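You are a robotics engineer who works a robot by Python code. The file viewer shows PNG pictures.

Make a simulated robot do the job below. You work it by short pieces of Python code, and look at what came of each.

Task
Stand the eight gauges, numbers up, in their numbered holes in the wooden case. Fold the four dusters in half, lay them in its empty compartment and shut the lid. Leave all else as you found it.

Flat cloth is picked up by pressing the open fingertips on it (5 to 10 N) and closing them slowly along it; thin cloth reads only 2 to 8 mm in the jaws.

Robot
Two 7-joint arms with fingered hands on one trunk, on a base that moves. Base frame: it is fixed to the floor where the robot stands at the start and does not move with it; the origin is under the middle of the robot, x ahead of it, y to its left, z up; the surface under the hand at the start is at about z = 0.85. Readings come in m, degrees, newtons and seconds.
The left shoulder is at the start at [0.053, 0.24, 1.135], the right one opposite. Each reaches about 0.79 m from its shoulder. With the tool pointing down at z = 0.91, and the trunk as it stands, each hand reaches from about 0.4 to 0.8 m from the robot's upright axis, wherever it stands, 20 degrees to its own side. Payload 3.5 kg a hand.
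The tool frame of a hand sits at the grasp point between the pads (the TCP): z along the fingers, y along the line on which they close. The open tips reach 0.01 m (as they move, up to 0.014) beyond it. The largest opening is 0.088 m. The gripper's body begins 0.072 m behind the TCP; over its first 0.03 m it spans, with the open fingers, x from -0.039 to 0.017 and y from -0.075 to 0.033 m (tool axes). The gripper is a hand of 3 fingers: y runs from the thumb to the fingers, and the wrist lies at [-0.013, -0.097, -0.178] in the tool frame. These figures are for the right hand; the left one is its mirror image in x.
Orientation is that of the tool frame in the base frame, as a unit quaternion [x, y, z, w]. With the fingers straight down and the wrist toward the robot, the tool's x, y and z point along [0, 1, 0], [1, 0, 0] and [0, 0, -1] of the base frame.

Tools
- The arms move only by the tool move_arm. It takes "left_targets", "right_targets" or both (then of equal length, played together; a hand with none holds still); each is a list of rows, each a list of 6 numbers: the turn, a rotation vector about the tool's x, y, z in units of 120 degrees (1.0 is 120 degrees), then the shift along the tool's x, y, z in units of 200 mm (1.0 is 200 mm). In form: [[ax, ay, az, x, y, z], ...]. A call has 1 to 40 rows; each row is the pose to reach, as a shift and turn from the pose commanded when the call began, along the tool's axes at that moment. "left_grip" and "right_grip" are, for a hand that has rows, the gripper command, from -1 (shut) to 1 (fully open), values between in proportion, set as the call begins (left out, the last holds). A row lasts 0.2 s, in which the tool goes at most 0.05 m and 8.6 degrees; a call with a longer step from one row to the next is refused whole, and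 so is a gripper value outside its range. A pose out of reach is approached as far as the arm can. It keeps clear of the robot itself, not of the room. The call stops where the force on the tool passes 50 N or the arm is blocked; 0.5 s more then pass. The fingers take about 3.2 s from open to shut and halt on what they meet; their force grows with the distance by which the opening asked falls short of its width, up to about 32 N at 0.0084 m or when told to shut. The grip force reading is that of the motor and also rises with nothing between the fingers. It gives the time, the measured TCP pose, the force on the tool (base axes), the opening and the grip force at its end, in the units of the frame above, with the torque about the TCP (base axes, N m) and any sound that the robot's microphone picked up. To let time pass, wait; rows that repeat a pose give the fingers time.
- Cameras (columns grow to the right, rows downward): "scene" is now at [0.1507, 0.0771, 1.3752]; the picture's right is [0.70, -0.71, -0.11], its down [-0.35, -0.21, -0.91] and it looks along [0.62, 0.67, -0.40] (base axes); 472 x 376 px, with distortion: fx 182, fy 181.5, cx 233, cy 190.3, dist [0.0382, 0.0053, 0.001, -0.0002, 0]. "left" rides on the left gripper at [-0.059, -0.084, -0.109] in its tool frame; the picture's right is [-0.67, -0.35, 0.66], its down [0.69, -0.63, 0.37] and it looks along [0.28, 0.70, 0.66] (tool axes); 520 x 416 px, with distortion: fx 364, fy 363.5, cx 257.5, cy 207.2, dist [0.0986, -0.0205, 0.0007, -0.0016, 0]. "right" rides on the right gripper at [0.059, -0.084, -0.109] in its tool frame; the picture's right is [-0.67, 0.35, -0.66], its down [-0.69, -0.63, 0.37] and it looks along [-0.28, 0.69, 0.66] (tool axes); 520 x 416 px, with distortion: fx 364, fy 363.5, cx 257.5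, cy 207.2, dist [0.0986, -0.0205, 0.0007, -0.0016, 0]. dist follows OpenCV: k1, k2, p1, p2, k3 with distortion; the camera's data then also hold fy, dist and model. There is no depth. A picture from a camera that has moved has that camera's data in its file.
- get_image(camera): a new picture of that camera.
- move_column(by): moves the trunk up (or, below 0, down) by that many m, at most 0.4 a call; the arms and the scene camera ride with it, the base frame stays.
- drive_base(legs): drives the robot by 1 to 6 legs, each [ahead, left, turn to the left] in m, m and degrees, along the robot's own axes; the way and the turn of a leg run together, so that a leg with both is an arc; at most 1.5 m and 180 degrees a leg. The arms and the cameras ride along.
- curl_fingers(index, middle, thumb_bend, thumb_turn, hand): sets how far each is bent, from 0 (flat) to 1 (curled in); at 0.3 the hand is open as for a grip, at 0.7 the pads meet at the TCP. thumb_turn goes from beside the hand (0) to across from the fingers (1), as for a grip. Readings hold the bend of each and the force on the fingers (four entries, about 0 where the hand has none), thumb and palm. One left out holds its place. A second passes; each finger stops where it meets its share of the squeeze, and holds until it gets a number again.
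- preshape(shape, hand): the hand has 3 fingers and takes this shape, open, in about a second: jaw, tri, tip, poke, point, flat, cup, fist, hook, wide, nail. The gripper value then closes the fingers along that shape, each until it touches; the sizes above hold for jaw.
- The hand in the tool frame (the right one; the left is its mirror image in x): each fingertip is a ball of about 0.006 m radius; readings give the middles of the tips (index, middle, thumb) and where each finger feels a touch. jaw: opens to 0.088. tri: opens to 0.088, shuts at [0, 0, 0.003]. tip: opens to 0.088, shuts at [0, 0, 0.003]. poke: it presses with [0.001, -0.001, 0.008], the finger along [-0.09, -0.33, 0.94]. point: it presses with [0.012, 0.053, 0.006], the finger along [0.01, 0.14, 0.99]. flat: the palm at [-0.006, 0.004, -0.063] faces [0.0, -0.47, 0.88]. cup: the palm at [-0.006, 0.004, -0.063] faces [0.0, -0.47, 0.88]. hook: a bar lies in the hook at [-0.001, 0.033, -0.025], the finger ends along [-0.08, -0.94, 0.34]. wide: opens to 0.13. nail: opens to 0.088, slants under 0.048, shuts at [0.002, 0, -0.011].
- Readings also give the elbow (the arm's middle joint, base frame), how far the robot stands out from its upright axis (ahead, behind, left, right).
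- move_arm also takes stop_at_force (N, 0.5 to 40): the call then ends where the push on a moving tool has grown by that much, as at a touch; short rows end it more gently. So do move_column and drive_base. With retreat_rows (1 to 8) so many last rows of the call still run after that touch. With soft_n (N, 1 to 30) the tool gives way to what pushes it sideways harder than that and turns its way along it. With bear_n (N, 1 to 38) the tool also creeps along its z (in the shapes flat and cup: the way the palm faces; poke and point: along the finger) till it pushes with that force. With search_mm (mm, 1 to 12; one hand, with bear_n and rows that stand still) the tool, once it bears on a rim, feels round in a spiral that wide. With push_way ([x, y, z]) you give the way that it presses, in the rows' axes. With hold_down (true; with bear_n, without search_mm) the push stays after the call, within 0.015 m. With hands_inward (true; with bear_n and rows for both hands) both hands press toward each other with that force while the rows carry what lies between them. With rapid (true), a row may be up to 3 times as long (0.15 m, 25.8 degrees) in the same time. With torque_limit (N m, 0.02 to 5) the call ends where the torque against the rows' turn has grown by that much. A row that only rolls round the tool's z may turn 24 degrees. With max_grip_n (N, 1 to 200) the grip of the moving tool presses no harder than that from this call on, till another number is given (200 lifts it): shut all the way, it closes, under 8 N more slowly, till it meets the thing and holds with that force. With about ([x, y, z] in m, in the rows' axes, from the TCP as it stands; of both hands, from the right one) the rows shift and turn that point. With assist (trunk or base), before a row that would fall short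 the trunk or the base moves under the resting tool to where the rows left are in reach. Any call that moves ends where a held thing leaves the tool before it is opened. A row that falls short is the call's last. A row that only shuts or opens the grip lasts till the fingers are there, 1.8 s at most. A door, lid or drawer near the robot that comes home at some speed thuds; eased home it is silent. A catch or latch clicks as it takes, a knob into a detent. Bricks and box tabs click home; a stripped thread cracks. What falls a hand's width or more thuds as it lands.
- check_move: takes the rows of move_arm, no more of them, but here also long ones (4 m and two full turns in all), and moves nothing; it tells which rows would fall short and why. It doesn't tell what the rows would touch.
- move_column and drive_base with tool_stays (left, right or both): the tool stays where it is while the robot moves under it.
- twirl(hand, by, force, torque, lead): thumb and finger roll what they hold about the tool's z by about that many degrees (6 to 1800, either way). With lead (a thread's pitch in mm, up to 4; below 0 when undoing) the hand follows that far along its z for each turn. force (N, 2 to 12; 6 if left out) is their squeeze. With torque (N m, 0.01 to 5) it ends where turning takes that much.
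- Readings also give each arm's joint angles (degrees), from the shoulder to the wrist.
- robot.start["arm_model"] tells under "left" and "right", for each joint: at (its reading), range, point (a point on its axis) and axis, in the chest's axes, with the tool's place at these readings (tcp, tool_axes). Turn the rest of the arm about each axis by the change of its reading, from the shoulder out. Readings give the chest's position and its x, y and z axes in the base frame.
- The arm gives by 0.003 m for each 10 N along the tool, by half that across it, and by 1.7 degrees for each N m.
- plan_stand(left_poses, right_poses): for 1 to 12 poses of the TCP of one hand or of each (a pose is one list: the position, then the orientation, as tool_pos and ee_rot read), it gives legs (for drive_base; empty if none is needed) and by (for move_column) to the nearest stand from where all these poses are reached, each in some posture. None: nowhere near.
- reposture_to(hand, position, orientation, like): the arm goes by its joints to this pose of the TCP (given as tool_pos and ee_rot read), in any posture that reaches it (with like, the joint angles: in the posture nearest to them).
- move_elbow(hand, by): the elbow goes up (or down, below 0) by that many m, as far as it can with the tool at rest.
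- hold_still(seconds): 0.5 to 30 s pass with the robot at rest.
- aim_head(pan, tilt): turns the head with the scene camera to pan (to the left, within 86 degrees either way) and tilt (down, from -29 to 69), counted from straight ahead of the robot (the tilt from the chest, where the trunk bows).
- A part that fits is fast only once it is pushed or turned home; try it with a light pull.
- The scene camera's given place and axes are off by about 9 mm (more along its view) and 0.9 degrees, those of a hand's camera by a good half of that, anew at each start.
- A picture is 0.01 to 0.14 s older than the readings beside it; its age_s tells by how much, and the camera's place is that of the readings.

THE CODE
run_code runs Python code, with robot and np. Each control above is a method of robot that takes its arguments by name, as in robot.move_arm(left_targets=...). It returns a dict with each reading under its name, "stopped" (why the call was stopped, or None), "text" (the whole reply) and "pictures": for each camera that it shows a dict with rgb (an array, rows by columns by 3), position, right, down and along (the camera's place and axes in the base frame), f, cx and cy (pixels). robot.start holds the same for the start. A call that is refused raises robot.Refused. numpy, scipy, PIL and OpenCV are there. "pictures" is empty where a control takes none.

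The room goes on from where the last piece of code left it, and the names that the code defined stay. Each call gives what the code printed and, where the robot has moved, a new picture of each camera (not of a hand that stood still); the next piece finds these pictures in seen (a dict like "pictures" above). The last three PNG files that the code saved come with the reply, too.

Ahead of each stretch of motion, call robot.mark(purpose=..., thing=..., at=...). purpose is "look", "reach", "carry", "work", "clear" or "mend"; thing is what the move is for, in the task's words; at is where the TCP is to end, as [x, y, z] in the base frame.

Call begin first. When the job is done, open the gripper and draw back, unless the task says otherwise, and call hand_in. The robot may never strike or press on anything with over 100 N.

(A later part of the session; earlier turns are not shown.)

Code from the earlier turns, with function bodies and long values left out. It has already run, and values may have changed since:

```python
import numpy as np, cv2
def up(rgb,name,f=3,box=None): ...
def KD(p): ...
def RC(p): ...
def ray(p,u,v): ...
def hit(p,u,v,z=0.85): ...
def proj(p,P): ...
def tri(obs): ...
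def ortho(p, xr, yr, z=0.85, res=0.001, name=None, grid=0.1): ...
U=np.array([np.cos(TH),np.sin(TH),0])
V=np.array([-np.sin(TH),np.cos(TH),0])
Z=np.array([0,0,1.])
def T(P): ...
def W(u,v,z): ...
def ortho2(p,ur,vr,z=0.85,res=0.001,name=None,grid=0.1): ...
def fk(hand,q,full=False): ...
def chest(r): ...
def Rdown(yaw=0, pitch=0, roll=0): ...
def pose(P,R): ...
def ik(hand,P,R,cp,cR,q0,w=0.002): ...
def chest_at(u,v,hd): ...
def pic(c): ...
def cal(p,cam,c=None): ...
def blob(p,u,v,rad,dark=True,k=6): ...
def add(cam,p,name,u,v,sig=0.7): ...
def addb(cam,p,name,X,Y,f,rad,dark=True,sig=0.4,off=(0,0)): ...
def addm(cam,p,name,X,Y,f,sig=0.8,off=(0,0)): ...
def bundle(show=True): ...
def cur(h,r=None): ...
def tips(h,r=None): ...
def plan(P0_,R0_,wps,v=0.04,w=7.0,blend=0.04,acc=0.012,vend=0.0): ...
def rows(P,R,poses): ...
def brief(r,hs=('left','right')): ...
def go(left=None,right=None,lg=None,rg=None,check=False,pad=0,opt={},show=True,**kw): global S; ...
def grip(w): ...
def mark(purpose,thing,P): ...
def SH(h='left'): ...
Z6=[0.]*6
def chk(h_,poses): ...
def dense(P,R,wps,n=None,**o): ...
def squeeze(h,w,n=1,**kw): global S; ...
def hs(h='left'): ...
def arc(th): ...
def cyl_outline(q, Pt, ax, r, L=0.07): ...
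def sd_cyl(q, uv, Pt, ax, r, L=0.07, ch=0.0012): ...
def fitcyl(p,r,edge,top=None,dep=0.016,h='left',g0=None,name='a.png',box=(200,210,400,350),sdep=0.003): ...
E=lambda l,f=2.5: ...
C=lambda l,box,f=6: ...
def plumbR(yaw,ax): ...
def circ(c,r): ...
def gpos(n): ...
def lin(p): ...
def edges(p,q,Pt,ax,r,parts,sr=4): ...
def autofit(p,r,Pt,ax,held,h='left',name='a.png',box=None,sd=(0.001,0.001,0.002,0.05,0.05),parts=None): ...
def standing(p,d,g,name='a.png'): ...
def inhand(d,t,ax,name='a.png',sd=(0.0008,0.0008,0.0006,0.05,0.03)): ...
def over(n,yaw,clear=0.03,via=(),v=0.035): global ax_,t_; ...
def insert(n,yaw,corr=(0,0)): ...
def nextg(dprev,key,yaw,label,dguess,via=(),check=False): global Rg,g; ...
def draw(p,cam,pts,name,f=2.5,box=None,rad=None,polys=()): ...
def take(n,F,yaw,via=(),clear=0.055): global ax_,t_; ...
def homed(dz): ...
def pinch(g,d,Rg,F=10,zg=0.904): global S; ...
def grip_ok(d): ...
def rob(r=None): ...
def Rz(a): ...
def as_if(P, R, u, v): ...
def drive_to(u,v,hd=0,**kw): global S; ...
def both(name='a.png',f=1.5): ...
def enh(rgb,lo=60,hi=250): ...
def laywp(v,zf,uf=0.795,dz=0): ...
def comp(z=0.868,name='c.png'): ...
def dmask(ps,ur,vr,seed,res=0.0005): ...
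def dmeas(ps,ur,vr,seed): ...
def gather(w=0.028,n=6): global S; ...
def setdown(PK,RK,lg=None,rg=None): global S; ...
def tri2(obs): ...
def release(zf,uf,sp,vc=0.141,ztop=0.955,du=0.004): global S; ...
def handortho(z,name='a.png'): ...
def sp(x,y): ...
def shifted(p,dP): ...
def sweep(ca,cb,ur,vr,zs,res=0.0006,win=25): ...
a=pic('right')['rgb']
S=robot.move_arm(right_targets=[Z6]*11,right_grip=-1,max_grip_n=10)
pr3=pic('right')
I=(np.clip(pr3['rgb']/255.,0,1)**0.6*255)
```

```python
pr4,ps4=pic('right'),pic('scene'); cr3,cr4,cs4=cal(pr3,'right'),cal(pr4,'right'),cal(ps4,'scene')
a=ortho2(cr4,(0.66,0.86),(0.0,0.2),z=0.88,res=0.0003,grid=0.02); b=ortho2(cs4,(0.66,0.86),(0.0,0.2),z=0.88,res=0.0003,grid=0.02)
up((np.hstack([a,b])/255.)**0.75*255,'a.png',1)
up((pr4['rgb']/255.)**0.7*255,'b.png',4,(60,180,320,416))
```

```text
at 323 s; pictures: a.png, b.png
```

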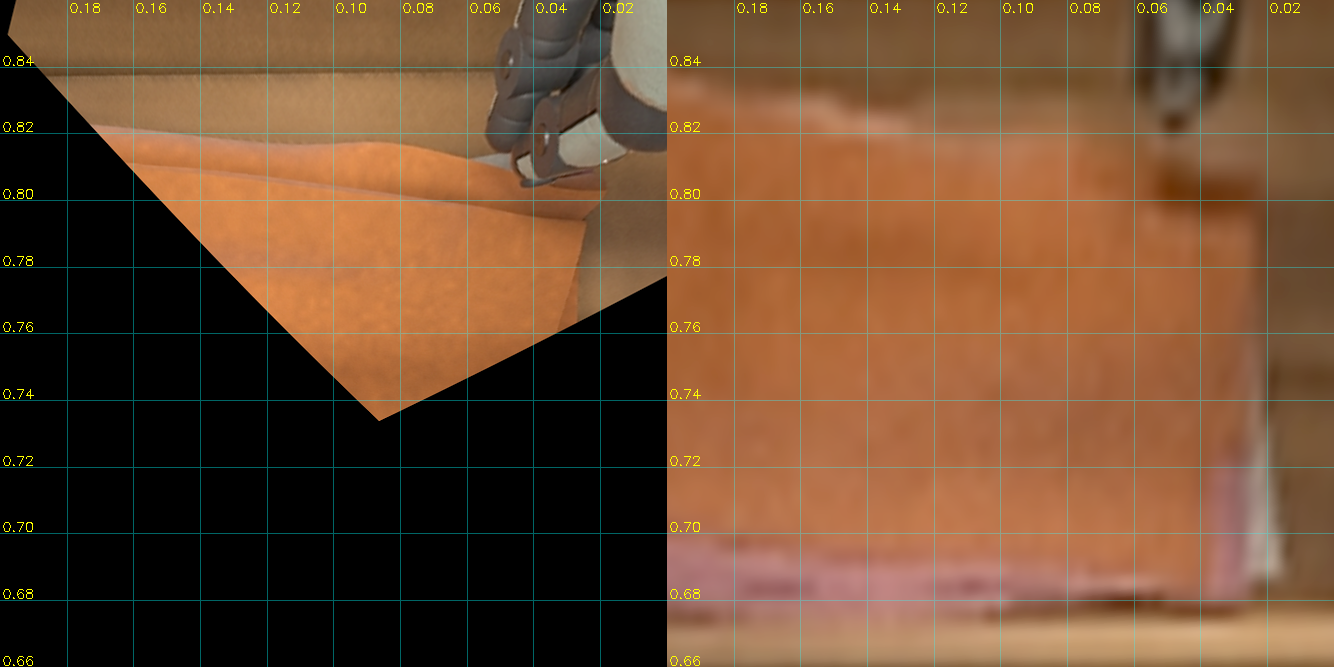

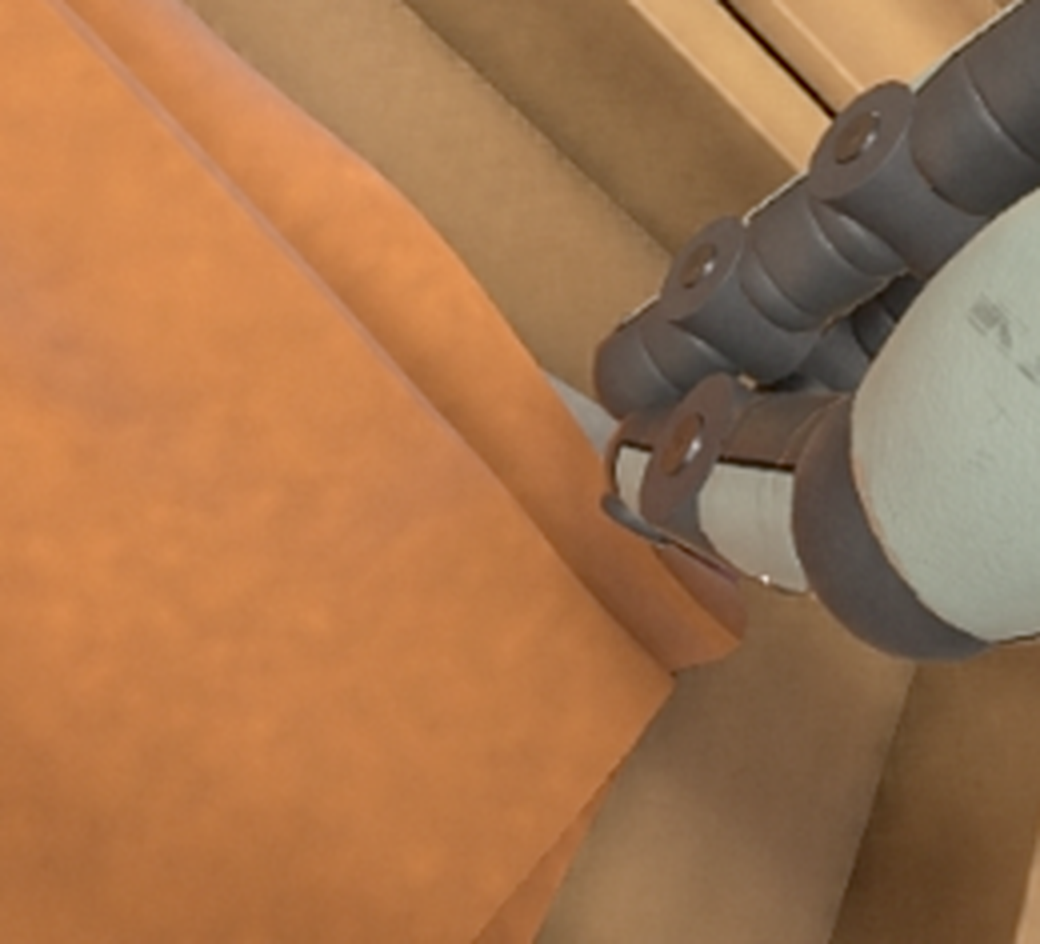

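```python
mark('mend','orange duster',W(0.724,0.074,0.88))
go(right=[(W(0.768,0.06,0.905),Rdown(0),0.02),(W(0.765,0.06,0.883),None,0.008)],rg=grip(0.018),opt=dict(v=0.02,acc=0.006,blend=0.01))
S=robot.move_arm(right_targets=[Z6]*3,bear_n=3); brief(S,['right'])
P,R=cur('right'); dvec=-U*0.042+V*0.012
S=robot.move_arm(right_targets=rows(P,R,[(P+dvec*t,R) for t in(0.04,0.14,0.28,0.43,0.58,0.73,0.86,0.96,1)]),bear_n=3); brief(S,['right'])
both('b.png',1.4); up(pic('scene')['rgb'],'c.png',12,(185,135,285,200)); handortho(0.88)
```

```text
t 325.1 stopped None base [0.0503, 0.1708, 22.3] chest [0.0692, 0.1782, 1.1422]
right [0.7648 0.0598 0.8825] ypr [ 0.1  0.2 -0.1] F [ 1.5 -0.7  0.3] M [0.0, 0.25, -0.13] w 0.0166 g 0.1 ff [0.0, 0.1, 0.0, 0.0, 0.0, 0.0] q [106, 34, -113, 73, -122, 49, -113] elb [ 0.49 -0.13  1.2 ]
>> ["right joints allow a turn about the tool's z of: [40.0, -30.0]"]
t 325.9 stopped None base [0.0503, 0.1708, 22.3] chest [0.0692, 0.1783, 1.1422]
right [0.7651 0.0601 0.8805] ypr [ 0.1  0.3 -0.1] F [ 0.4 -0.4  2.6] M [-0.18, 0.06, -0.05] w 0.0166 g 0.1 ff [0.0, 0.0, 0.0, 0.1, 0.0, 0.0] q [106, 34, -113, 73, -122, 49, -113] elb [ 0.49 -0.13  1.2 ]
>> ["right joints allow a turn about the tool's z of: [40.0, -30.0]"]
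t 328.2 stopped None base [0.0503, 0.1708, 22.3] chest [0.0691, 0.1782, 1.1423]
right [0.7232 0.0716 0.8774] ypr [ 0.1  0.1 -0.2] F [ 2.6 -0.8  3.1] M [0.0, 0.31, -0.16] w 0.0179 g 0.2 ff [0.0, 0.0, 0.0, 0.1, 0.0, 0.1] q [108, 36, -115, 85, -131, 53, -102] elb [ 0.48 -0.14  1.22]
>> ["right joints allow a turn about the tool's z of: [50.0, -30.0]"]
at 329 s; pictures: scene, right, b.png, c.png, a.png
```

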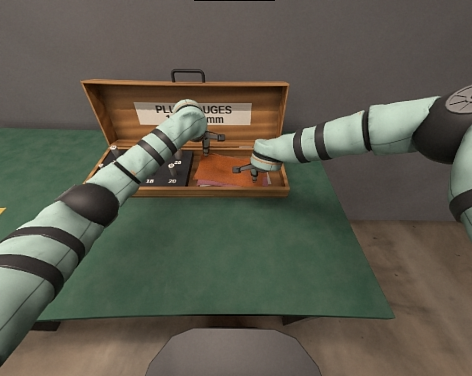

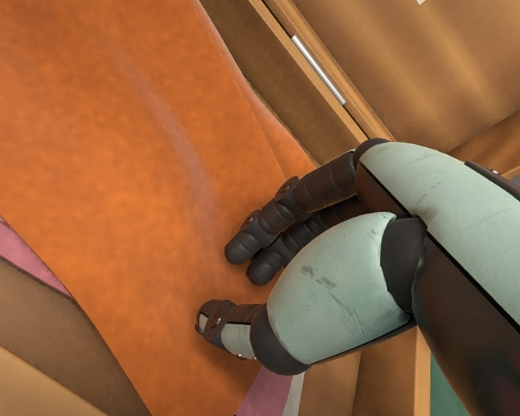

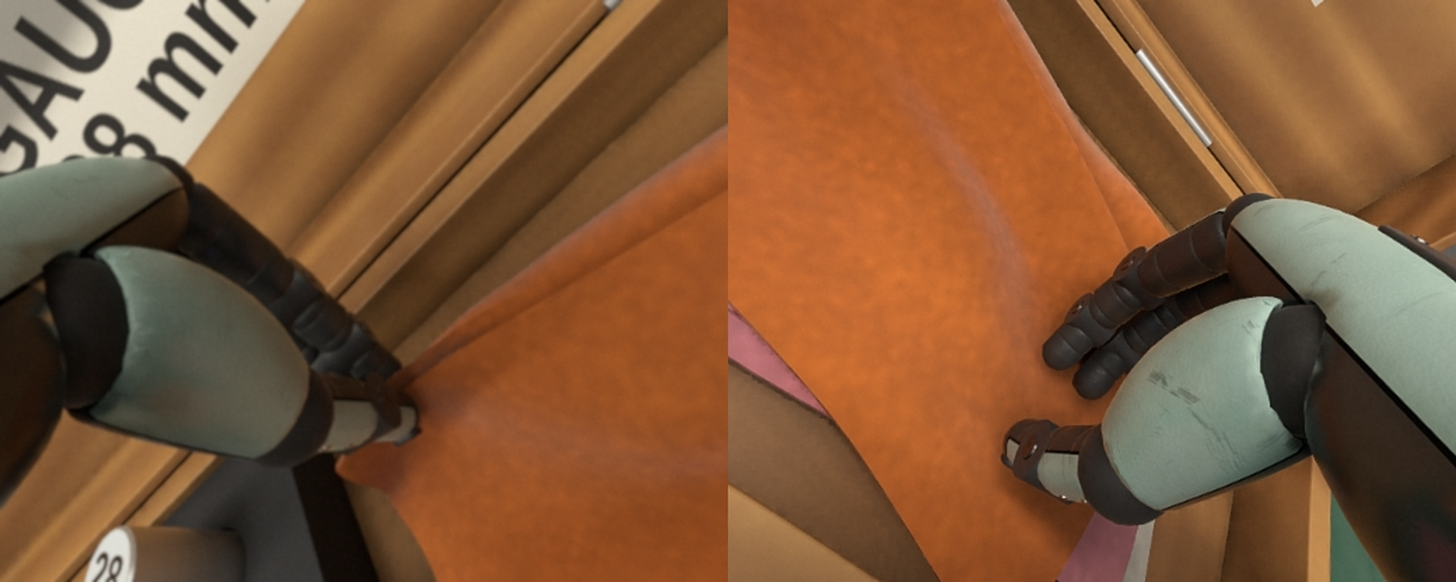

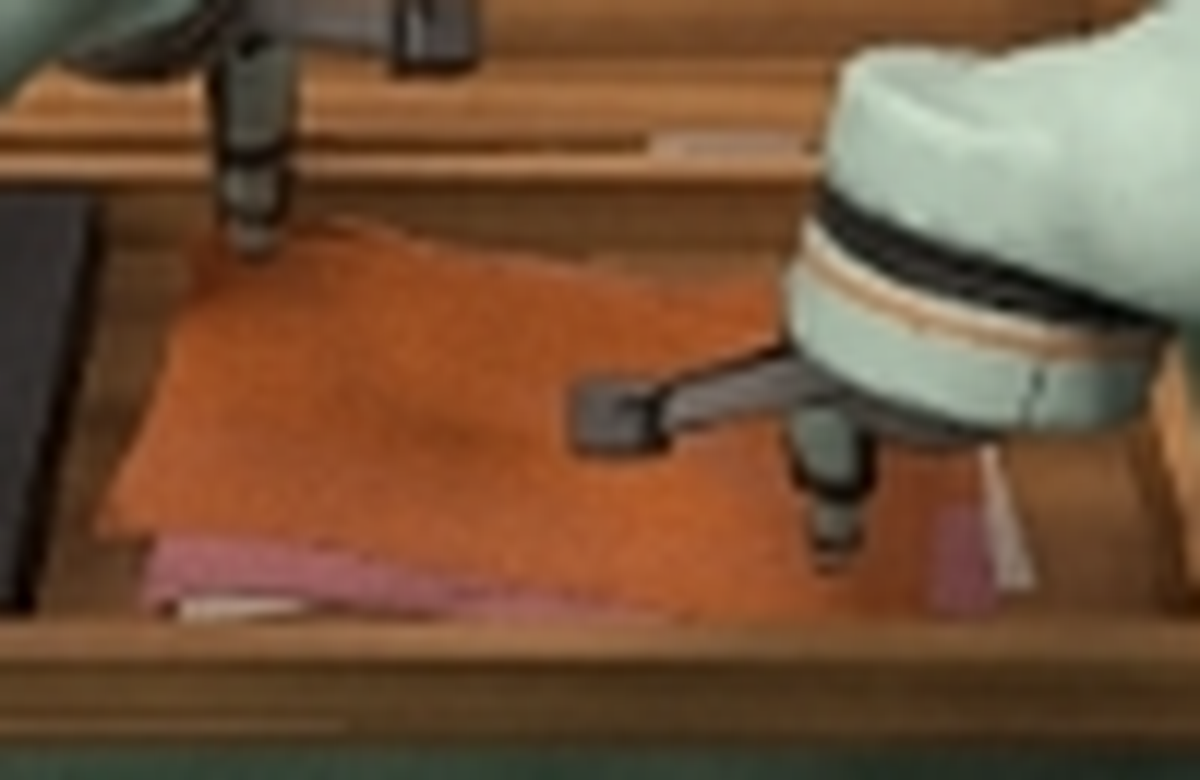

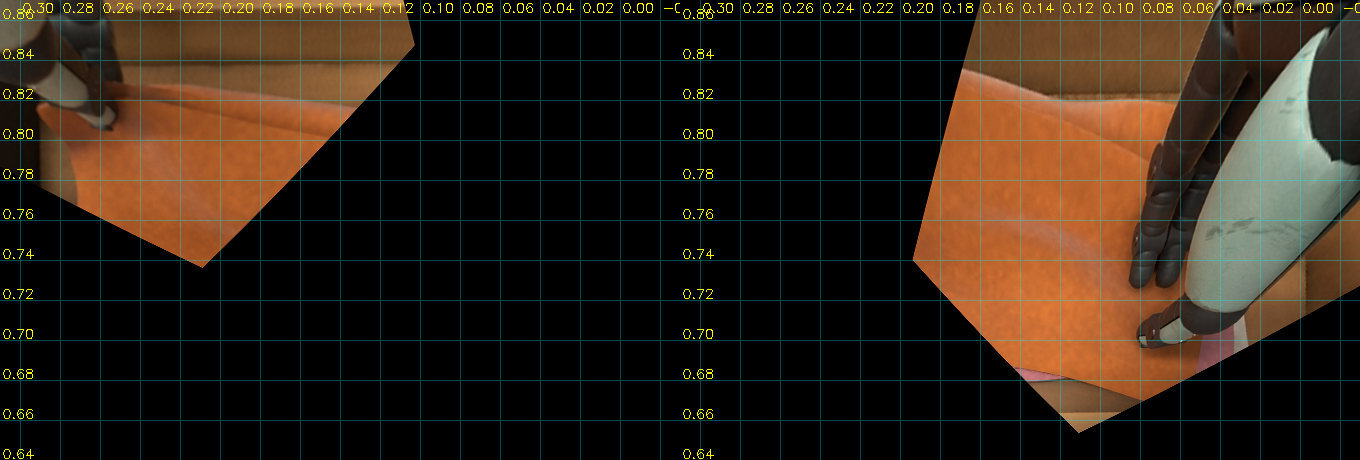

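```python
mark('mend','orange duster',W(0.79,0.066,0.88))
go(right=[(W(0.724,0.071,0.897),Rdown(0),0.012),(W(0.745,0.069,0.903),None,0.015)],opt=dict(v=0.015,acc=0.006,blend=0.008,vend=0.012),show=False)
go(right=[(W(0.778,0.066,0.903),Rdown(0),0.015)],rg=grip(0.044),opt=dict(v=0.012,acc=0.005))
pr5,ps5=pic('right'),pic('scene')
a=ortho2(cal(pr5,'right'),(0.66,0.86),(0.0,0.2),z=0.88,res=0.0003,grid=0.02); b=ortho2(cal(ps5,'scene'),(0.66,0.86),(0.0,0.2),z=0.88,res=0.0003,grid=0.02)
up((np.hstack([a,b])/255.)**0.75*255,'a.png',1); up(pr5['rgb'],'b.png',2)
```

```text
t 331.1 stopped None base [0.0503, 0.1708, 22.3] chest [0.0692, 0.1783, 1.1422]
right [0.7779 0.0656 0.9036] ypr [-0.1  0.   0. ] F [ 0.8 -1.5  0. ] M [-0.07, 0.07, 0.05] w 0.0424 g 0.1 ff [0.0, 0.0, 0.0, 0.0, 0.0, 0.1] q [107, 33, -112, 70, -117, 51, -119] elb [ 0.49 -0.12  1.21]
>> ["right joints allow a turn about the tool's z of: [50.0, -30.0]"]
at 331 s; pictures: scene, right, a.png, b.png
```

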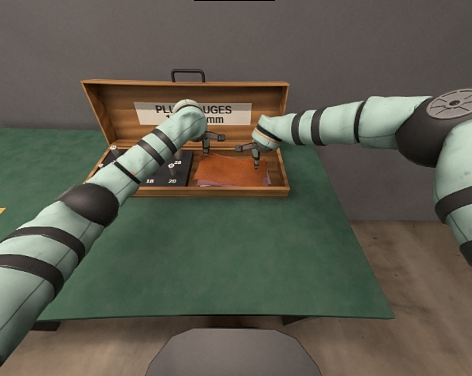

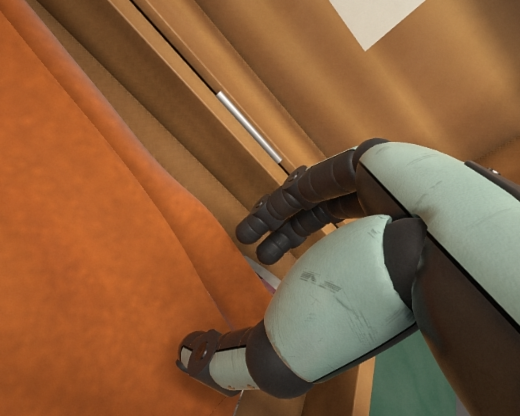

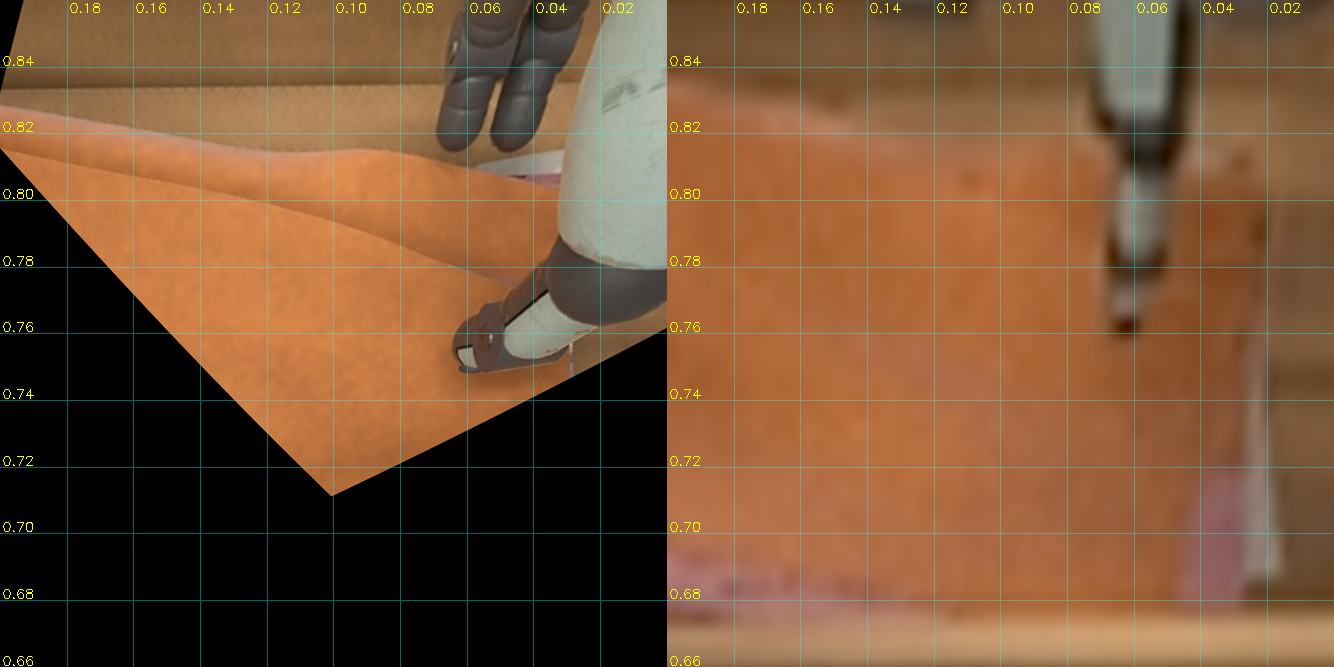

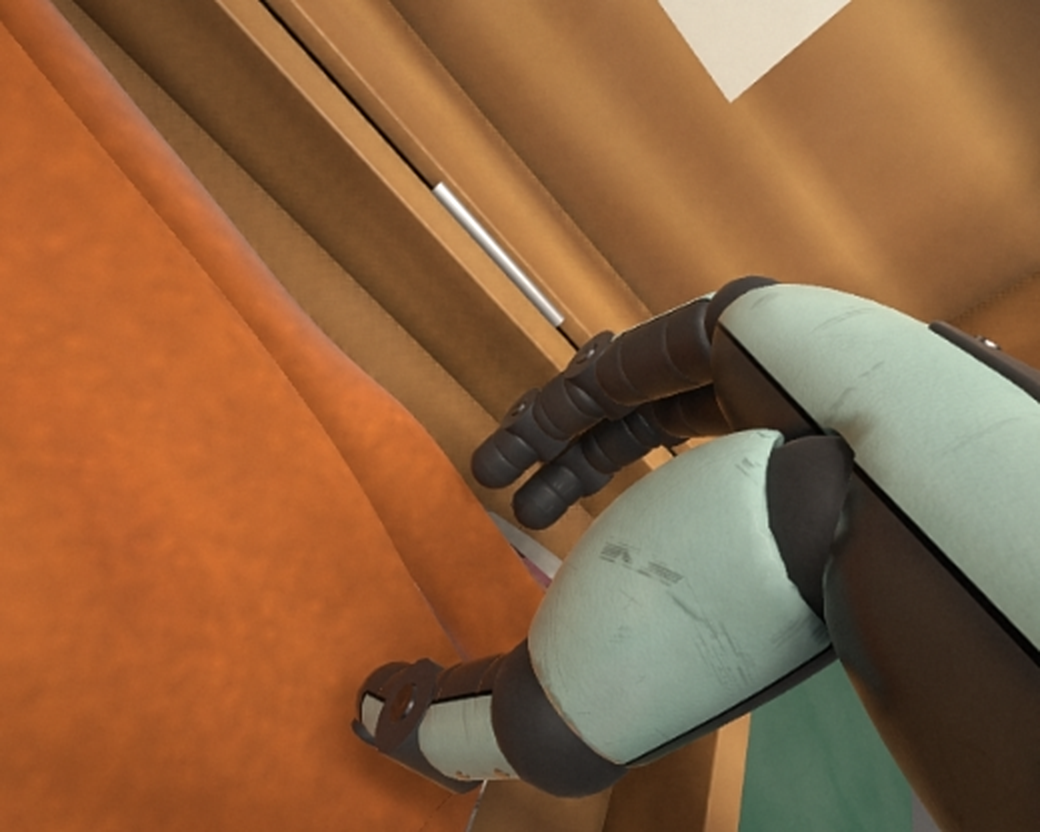

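```python
go(right=[(W(0.773,0.063,0.883),Rdown(0),0.008)],opt=dict(v=0.008,acc=0.004),show=False)
S=robot.move_arm(right_targets=[Z6]*4,bear_n=7); brief(S,['right'])
a=pic('right')['rgb']
P,R=cur('right')
S=robot.move_arm(right_targets=rows(P,R,[(P-U*d,R) for d in(0.002,0.0045,0.007,0.008)]),right_grip=grip(0.06),bear_n=7); brief(S,['right'])
b=pic('right')['rgb']
up(np.hstack([a,b]),'b.png',1.4)
pr5,ps5=pic('right'),pic('scene')
a=ortho2(cal(pr5,'right'),(0.66,0.86),(0.0,0.2),z=0.876,res=0.0003,grid=0.02); b=ortho2(cal(ps5,'scene'),(0.66,0.86),(0.0,0.2),z=0.876,res=0.0003,grid=0.02)
up((np.hstack([a,b])/255.)**0.75*255,'a.png',1)
```

```text
t 333.7 stopped None base [0.0503, 0.1708, 22.3] chest [0.0683, 0.1779, 1.1424]
right [0.7726 0.0637 0.8759] ypr [-0.1 -0.1  0.1] F [ 2.1 -0.4  5.5] M [-0.17, 0.1, -0.13] w 0.0429 g 0.0 ff [0.0, 0.0, 0.0, 0.0, 0.0, 0.0] q [105, 32, -113, 70, -121, 49, -114] elb [ 0.49 -0.12  1.19]
>> ["right joints allow a turn about the tool's z of: [40.0, -30.0]"]
t 335.0 stopped None base [0.0503, 0.1708, 22.3] chest [0.0676, 0.1778, 1.1423]
right [0.7643 0.0634 0.8751] ypr [-0.1  0.2 -0. ] F [-2.4 -0.2  5.6] M [0.11, 0.1, -0.1] w 0.0523 g 5.5 ff [0.0, 0.0, 0.0, 0.0, 0.0, 0.0] q [105, 33, -113, 72, -122, 49, -112] elb [ 0.49 -0.13  1.2 ]
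>> ["right joints allow a turn about the tool's z of: [40.0, -30.0]"]
at 336 s; pictures: scene, right, b.png, a.png
```

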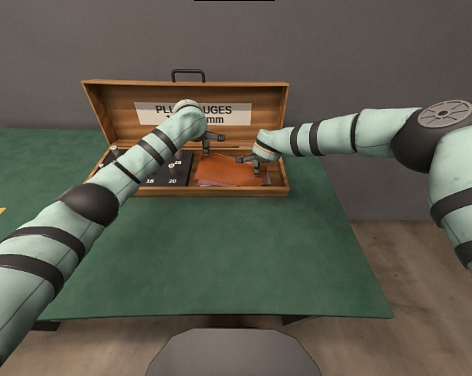

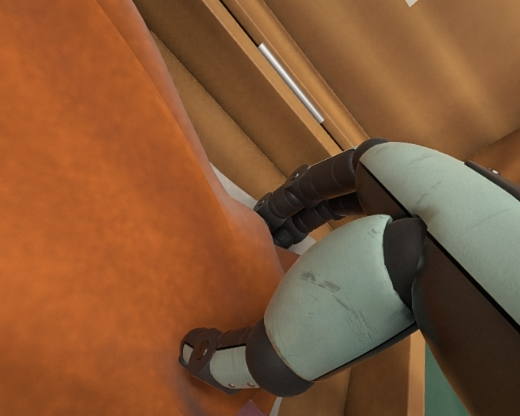

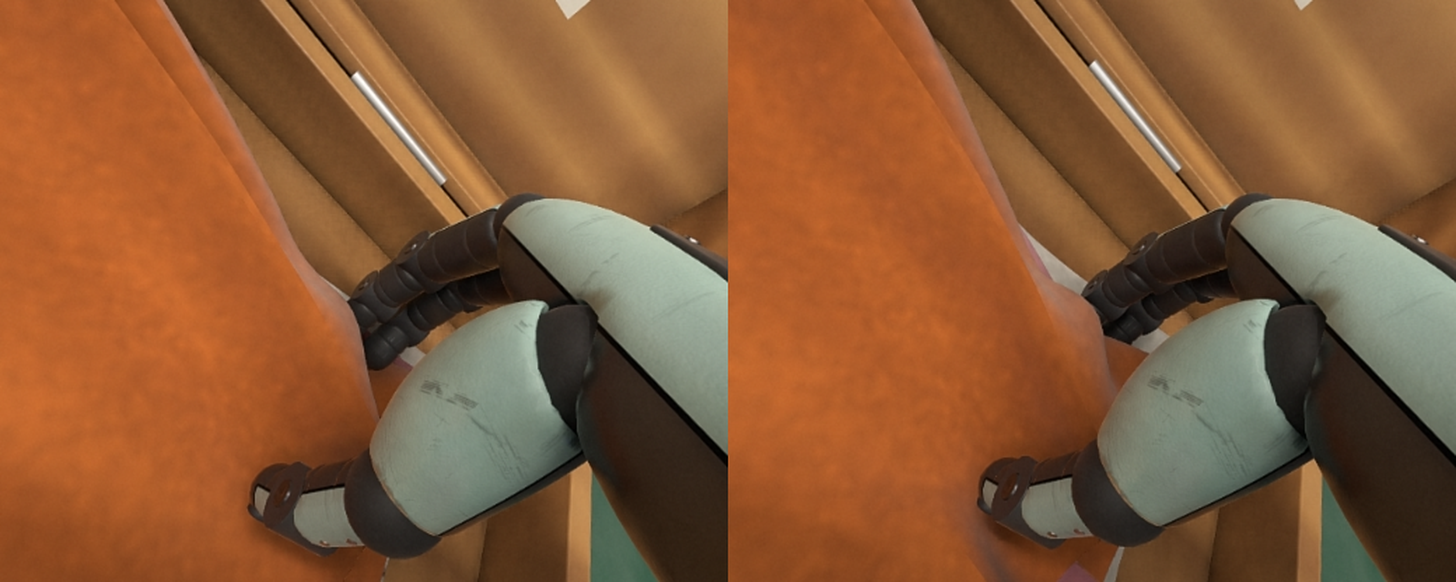

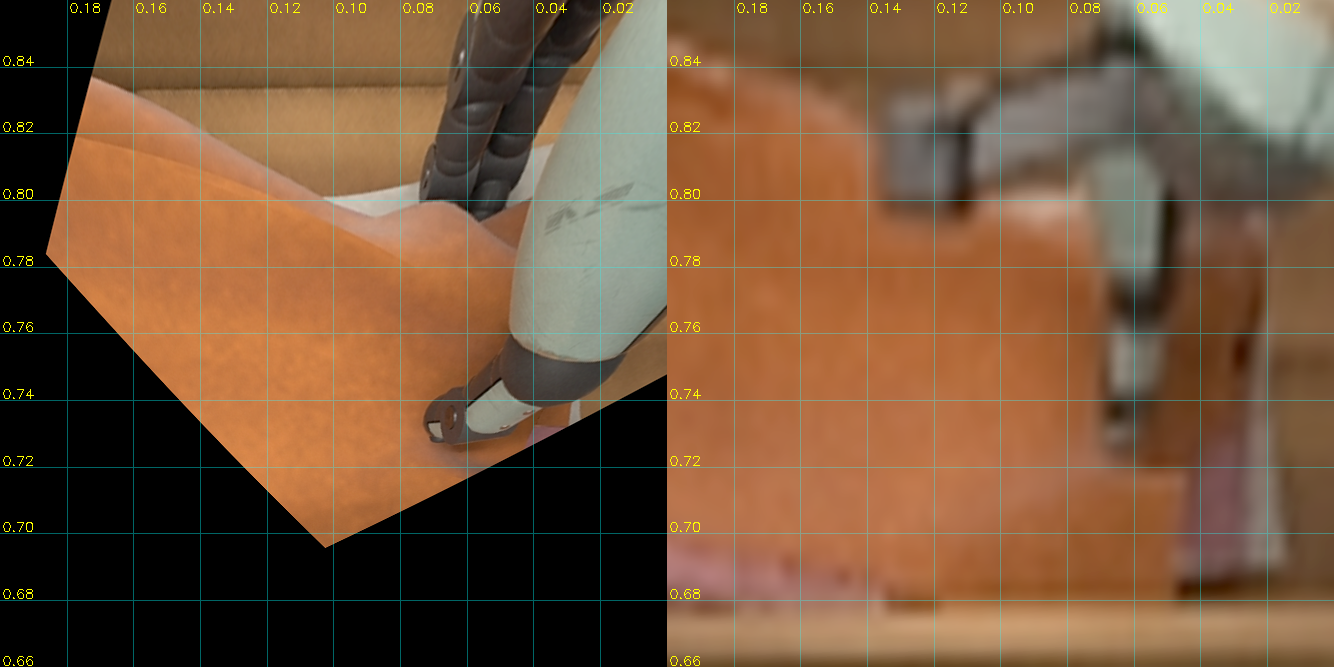

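```python
print(S['right_fingertips'])
P,R=cur('right')
S=robot.move_arm(right_targets=rows(P,R,[(P+U*d,R) for d in(0.002,0.0045,0.007,0.0095,0.012,0.014)]),right_grip=grip(0.02),bear_n=5); brief(S,['right']); print(S['right_fingertips'])
a=pic('right')['rgb']; up(a,'b.png',2.2); up(pic('scene')['rgb'],'c.png',12,(185,135,285,200))
```

```text
[[0.0038, 0.0304, 0.0039], [-0.0087, 0.0351, 0.003], [-0.0001, -0.0274, 0.0036]]
t 337.5 stopped None base [0.0503, 0.1708, 22.3] chest [0.0675, 0.1778, 1.1423]
right [0.7775 0.0637 0.8739] ypr [-0.1  0.1  0.1] F [-3.8 -0.6  7.1] M [0.02, -0.07, -0.01] w 0.0195 g 6.6 ff [0.0, 0.0, 0.0, 0.0, 0.0, 0.0] q [104, 31, -112, 67, -119, 48, -116] elb [ 0.49 -0.12  1.19]
>> ["right joints allow a turn about the tool's z of: [40.0, -30.0]"]
[[0.0052, 0.0131, 0.0017], [-0.0091, 0.0169, 0.0019], [0.001, -0.0104, 0.0005]]
at 337 s; pictures: scene, right, b.png, c.png
```

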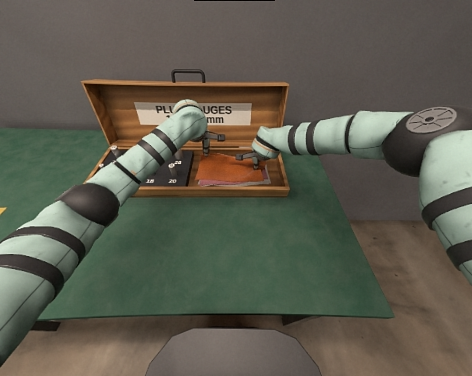

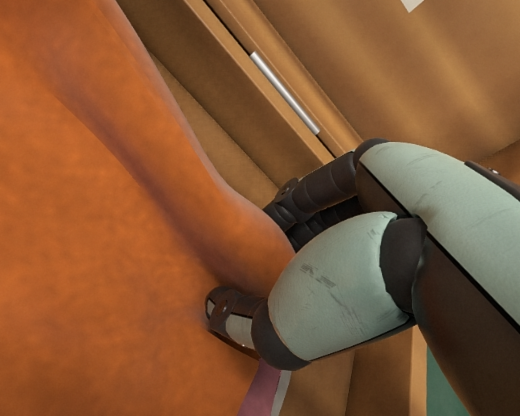

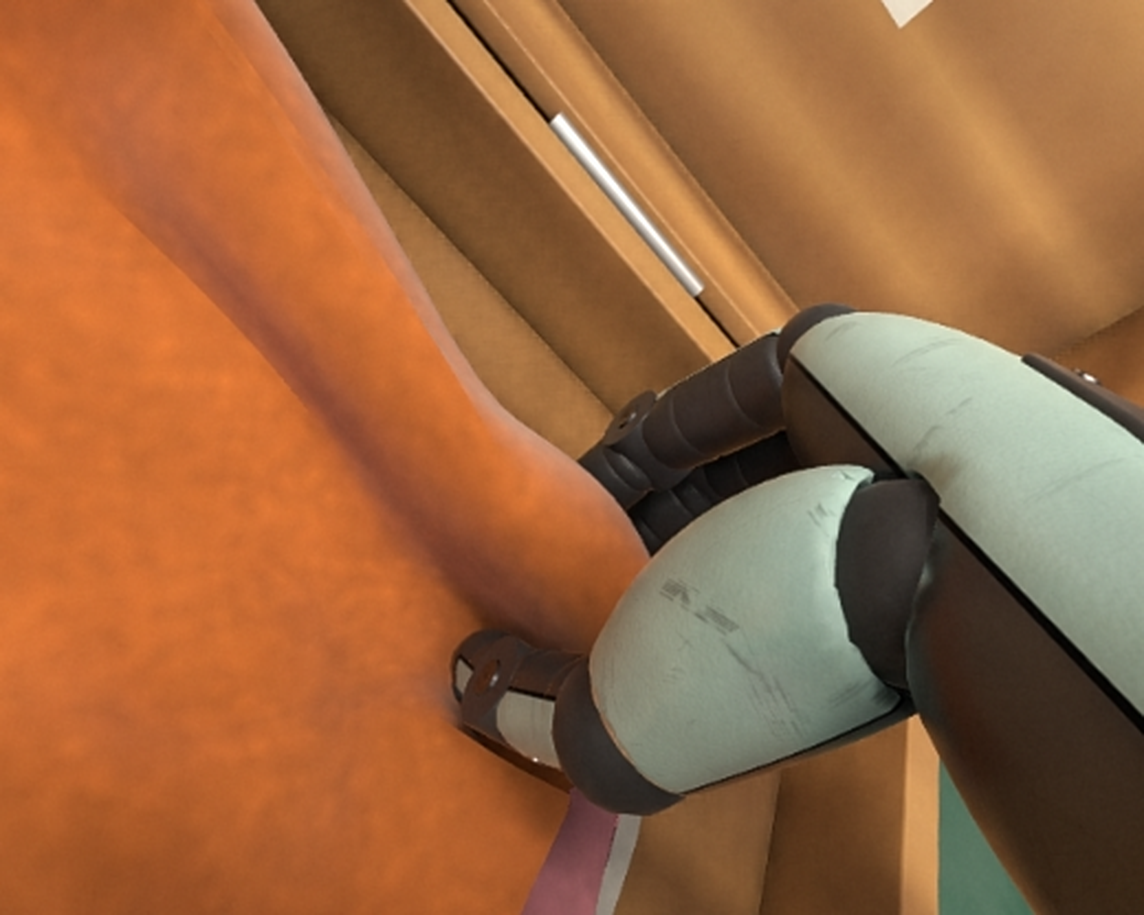

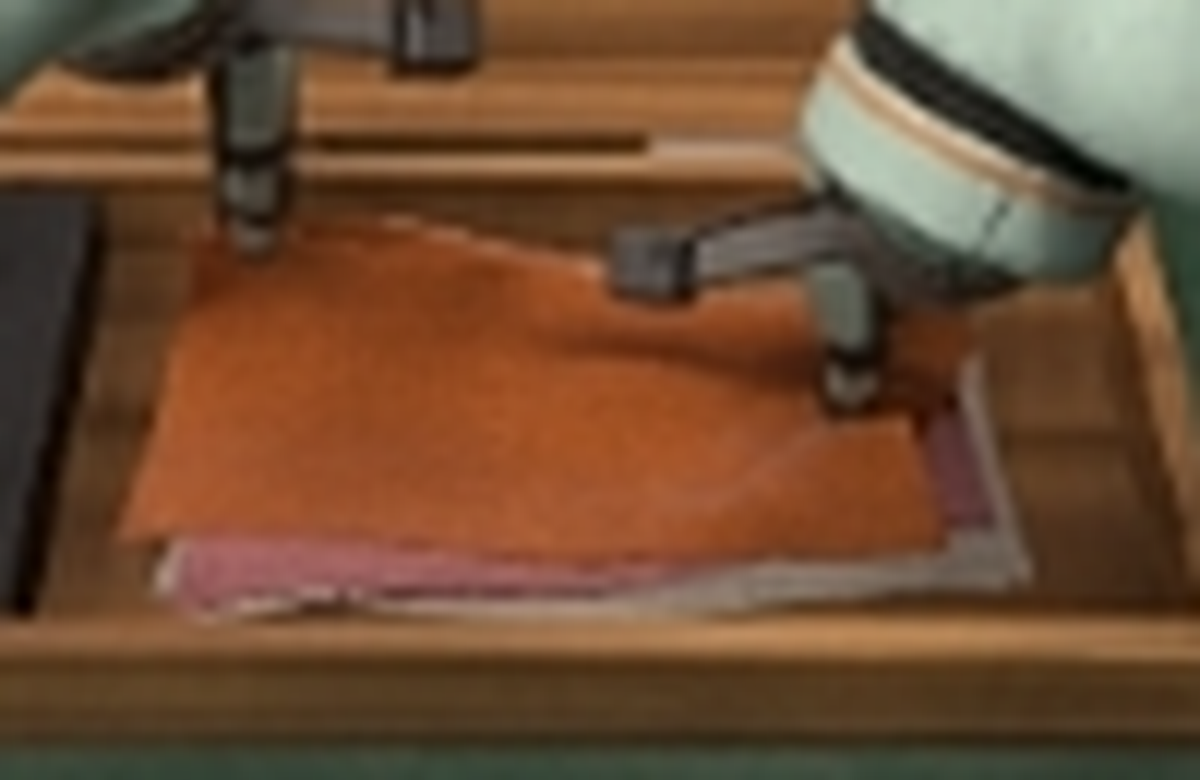

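```python
P,R=cur('right')
S=robot.move_arm(right_targets=rows(P,R,[(P-U*d,R) for d in(0.001,0.003,0.0055,0.008,0.010,0.0115,0.012)]),right_grip=grip(0.06),bear_n=6); brief(S,['right']); print(S['right_fingertips'])
a=pic('right')['rgb']; up(a,'b.png',2.2); up(pic('scene')['rgb'],'c.png',12,(185,135,285,200))
```

```text
t 339.4 stopped None base [0.0503, 0.1707, 22.3] chest [0.0672, 0.1777, 1.1423]
right [0.7659 0.0634 0.8747] ypr [-0.1  0.1  0.1] F [ 1.1 -1.1  7. ] M [0.02, 0.38, -0.05] w 0.0512 g 4.9 ff [0.0, 0.1, 0.0, 0.0, 0.0, 0.0] q [105, 32, -113, 72, -122, 49, -113] elb [ 0.49 -0.13  1.19]
>> ["right joints allow a turn about the tool's z of: [40.0, -30.0]"]
[[0.0051, 0.0266, 0.0039], [-0.0094, 0.0344, 0.0028], [-0.0006, -0.0311, 0.0032]]
at 340 s; pictures: scene, right, b.png, c.png
```

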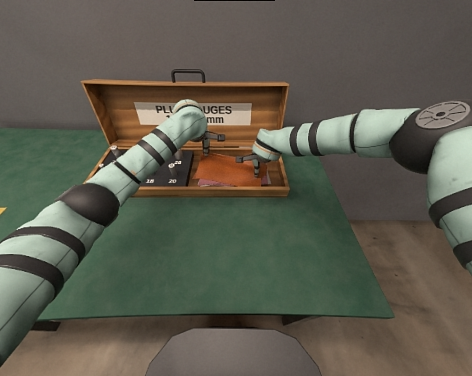

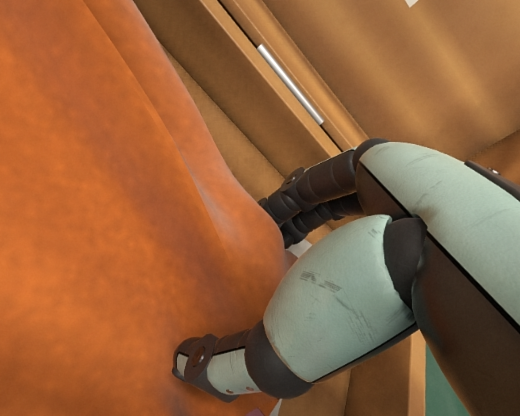

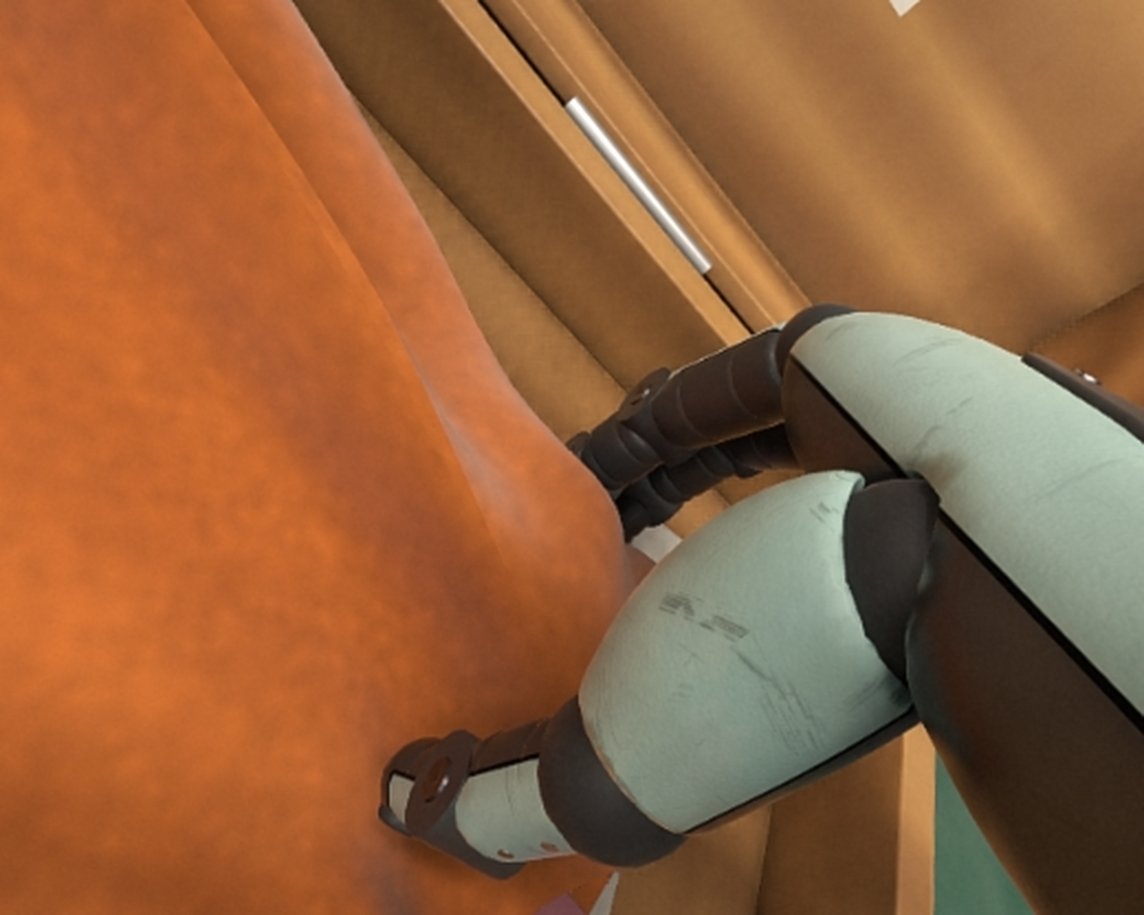

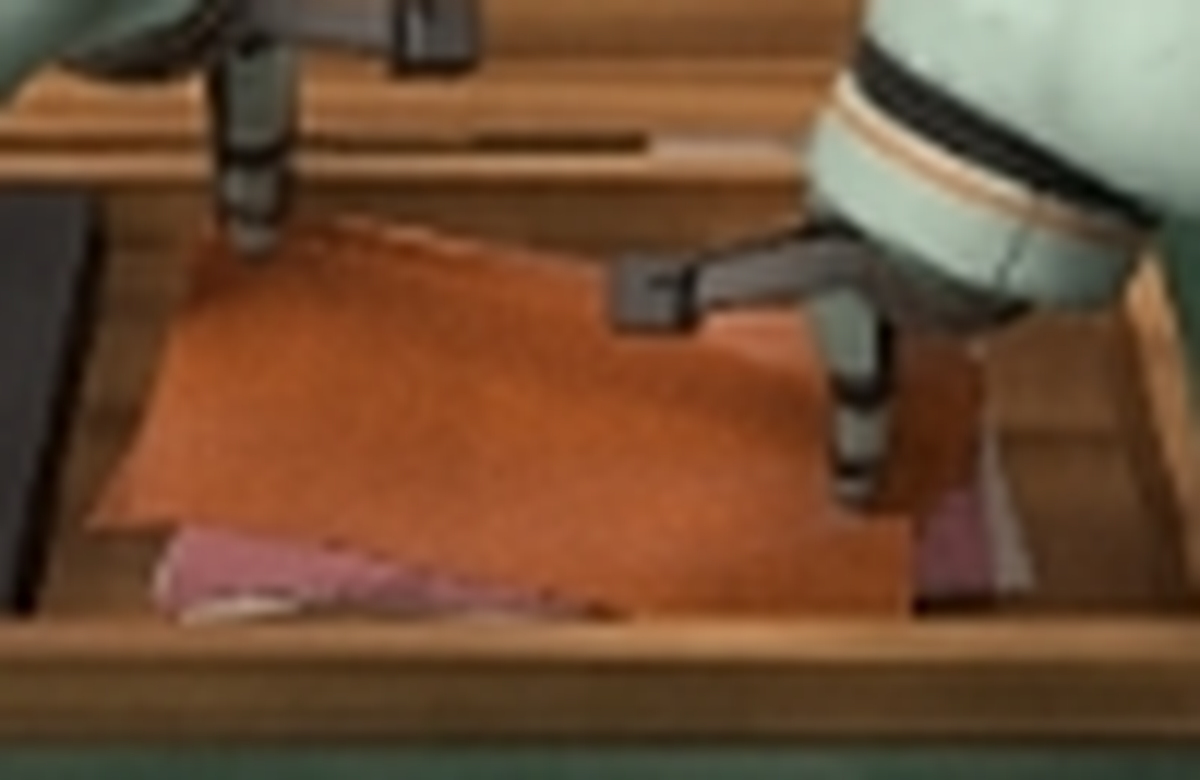

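```python
P,R=cur('right')
S=robot.move_arm(right_targets=rows(P,R,[(P+Z*z,R) for z in(0.003,0.0045)])); brief(S,['right']); print(S['right_fingertips'])
P,R=cur('right')
S=robot.move_arm(right_targets=rows(P,R,[(P+U*d+Z*z,R) for d,z in zip((0.002,0.0045,0.007,0.0095,0.012,0.014,0.015),(0,0,0.0005,0.001,0.002,0.003,0.004))]),right_grip=grip(0.02)); brief(S,['right']); print(S['right_fingertips'])
a=pic('right')['rgb']; up(a,'b.png',2.2); up(pic('scene')['rgb'],'c.png',12,(185,135,285,200))
```

```text
t 341.1 stopped None base [0.0504, 0.1708, 22.3] chest [0.069, 0.1783, 1.1422]
right [0.7666 0.0632 0.8757] ypr [-0.1  0.   0. ] F [ 1.2  0.  -0.1] M [-0.06, 0.17, -0.25] w 0.0452 g 0.3 ff [0.0, 0.0, 0.1, 0.1, 0.0, 0.0] q [105, 32, -113, 72, -122, 49, -112] elb [ 0.49 -0.13  1.2 ]
>> ["right joints allow a turn about the tool's z of: [40.0, -30.0]"]
[[0.0054, 0.0238, 0.003], [-0.0093, 0.0297, 0.0032], [-0.0006, -0.0311, 0.0032]]
t 343.0 stopped None base [0.0503, 0.1708, 22.3] chest [0.0692, 0.1784, 1.1422]
right [0.7818 0.0634 0.8794] ypr [-0.1 -0.1  0.1] F [ 2.1 -0.1 -1.3] M [0.07, 0.09, -0.1] w 0.0135 g 1.4 ff [0.0, 0.0, 0.0, 0.0, 0.0, 0.0] q [104, 31, -112, 67, -119, 48, -118] elb [ 0.49 -0.12  1.19]
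>> ["right joints allow a turn about the tool's z of: [40.0, -30.0]"]
[[0.0054, 0.0082, 0.0025], [-0.009, 0.0136, 0.0033], [0.0002, -0.0128, 0.0025]]
at 343 s; pictures: scene, right, b.png, c.png
```

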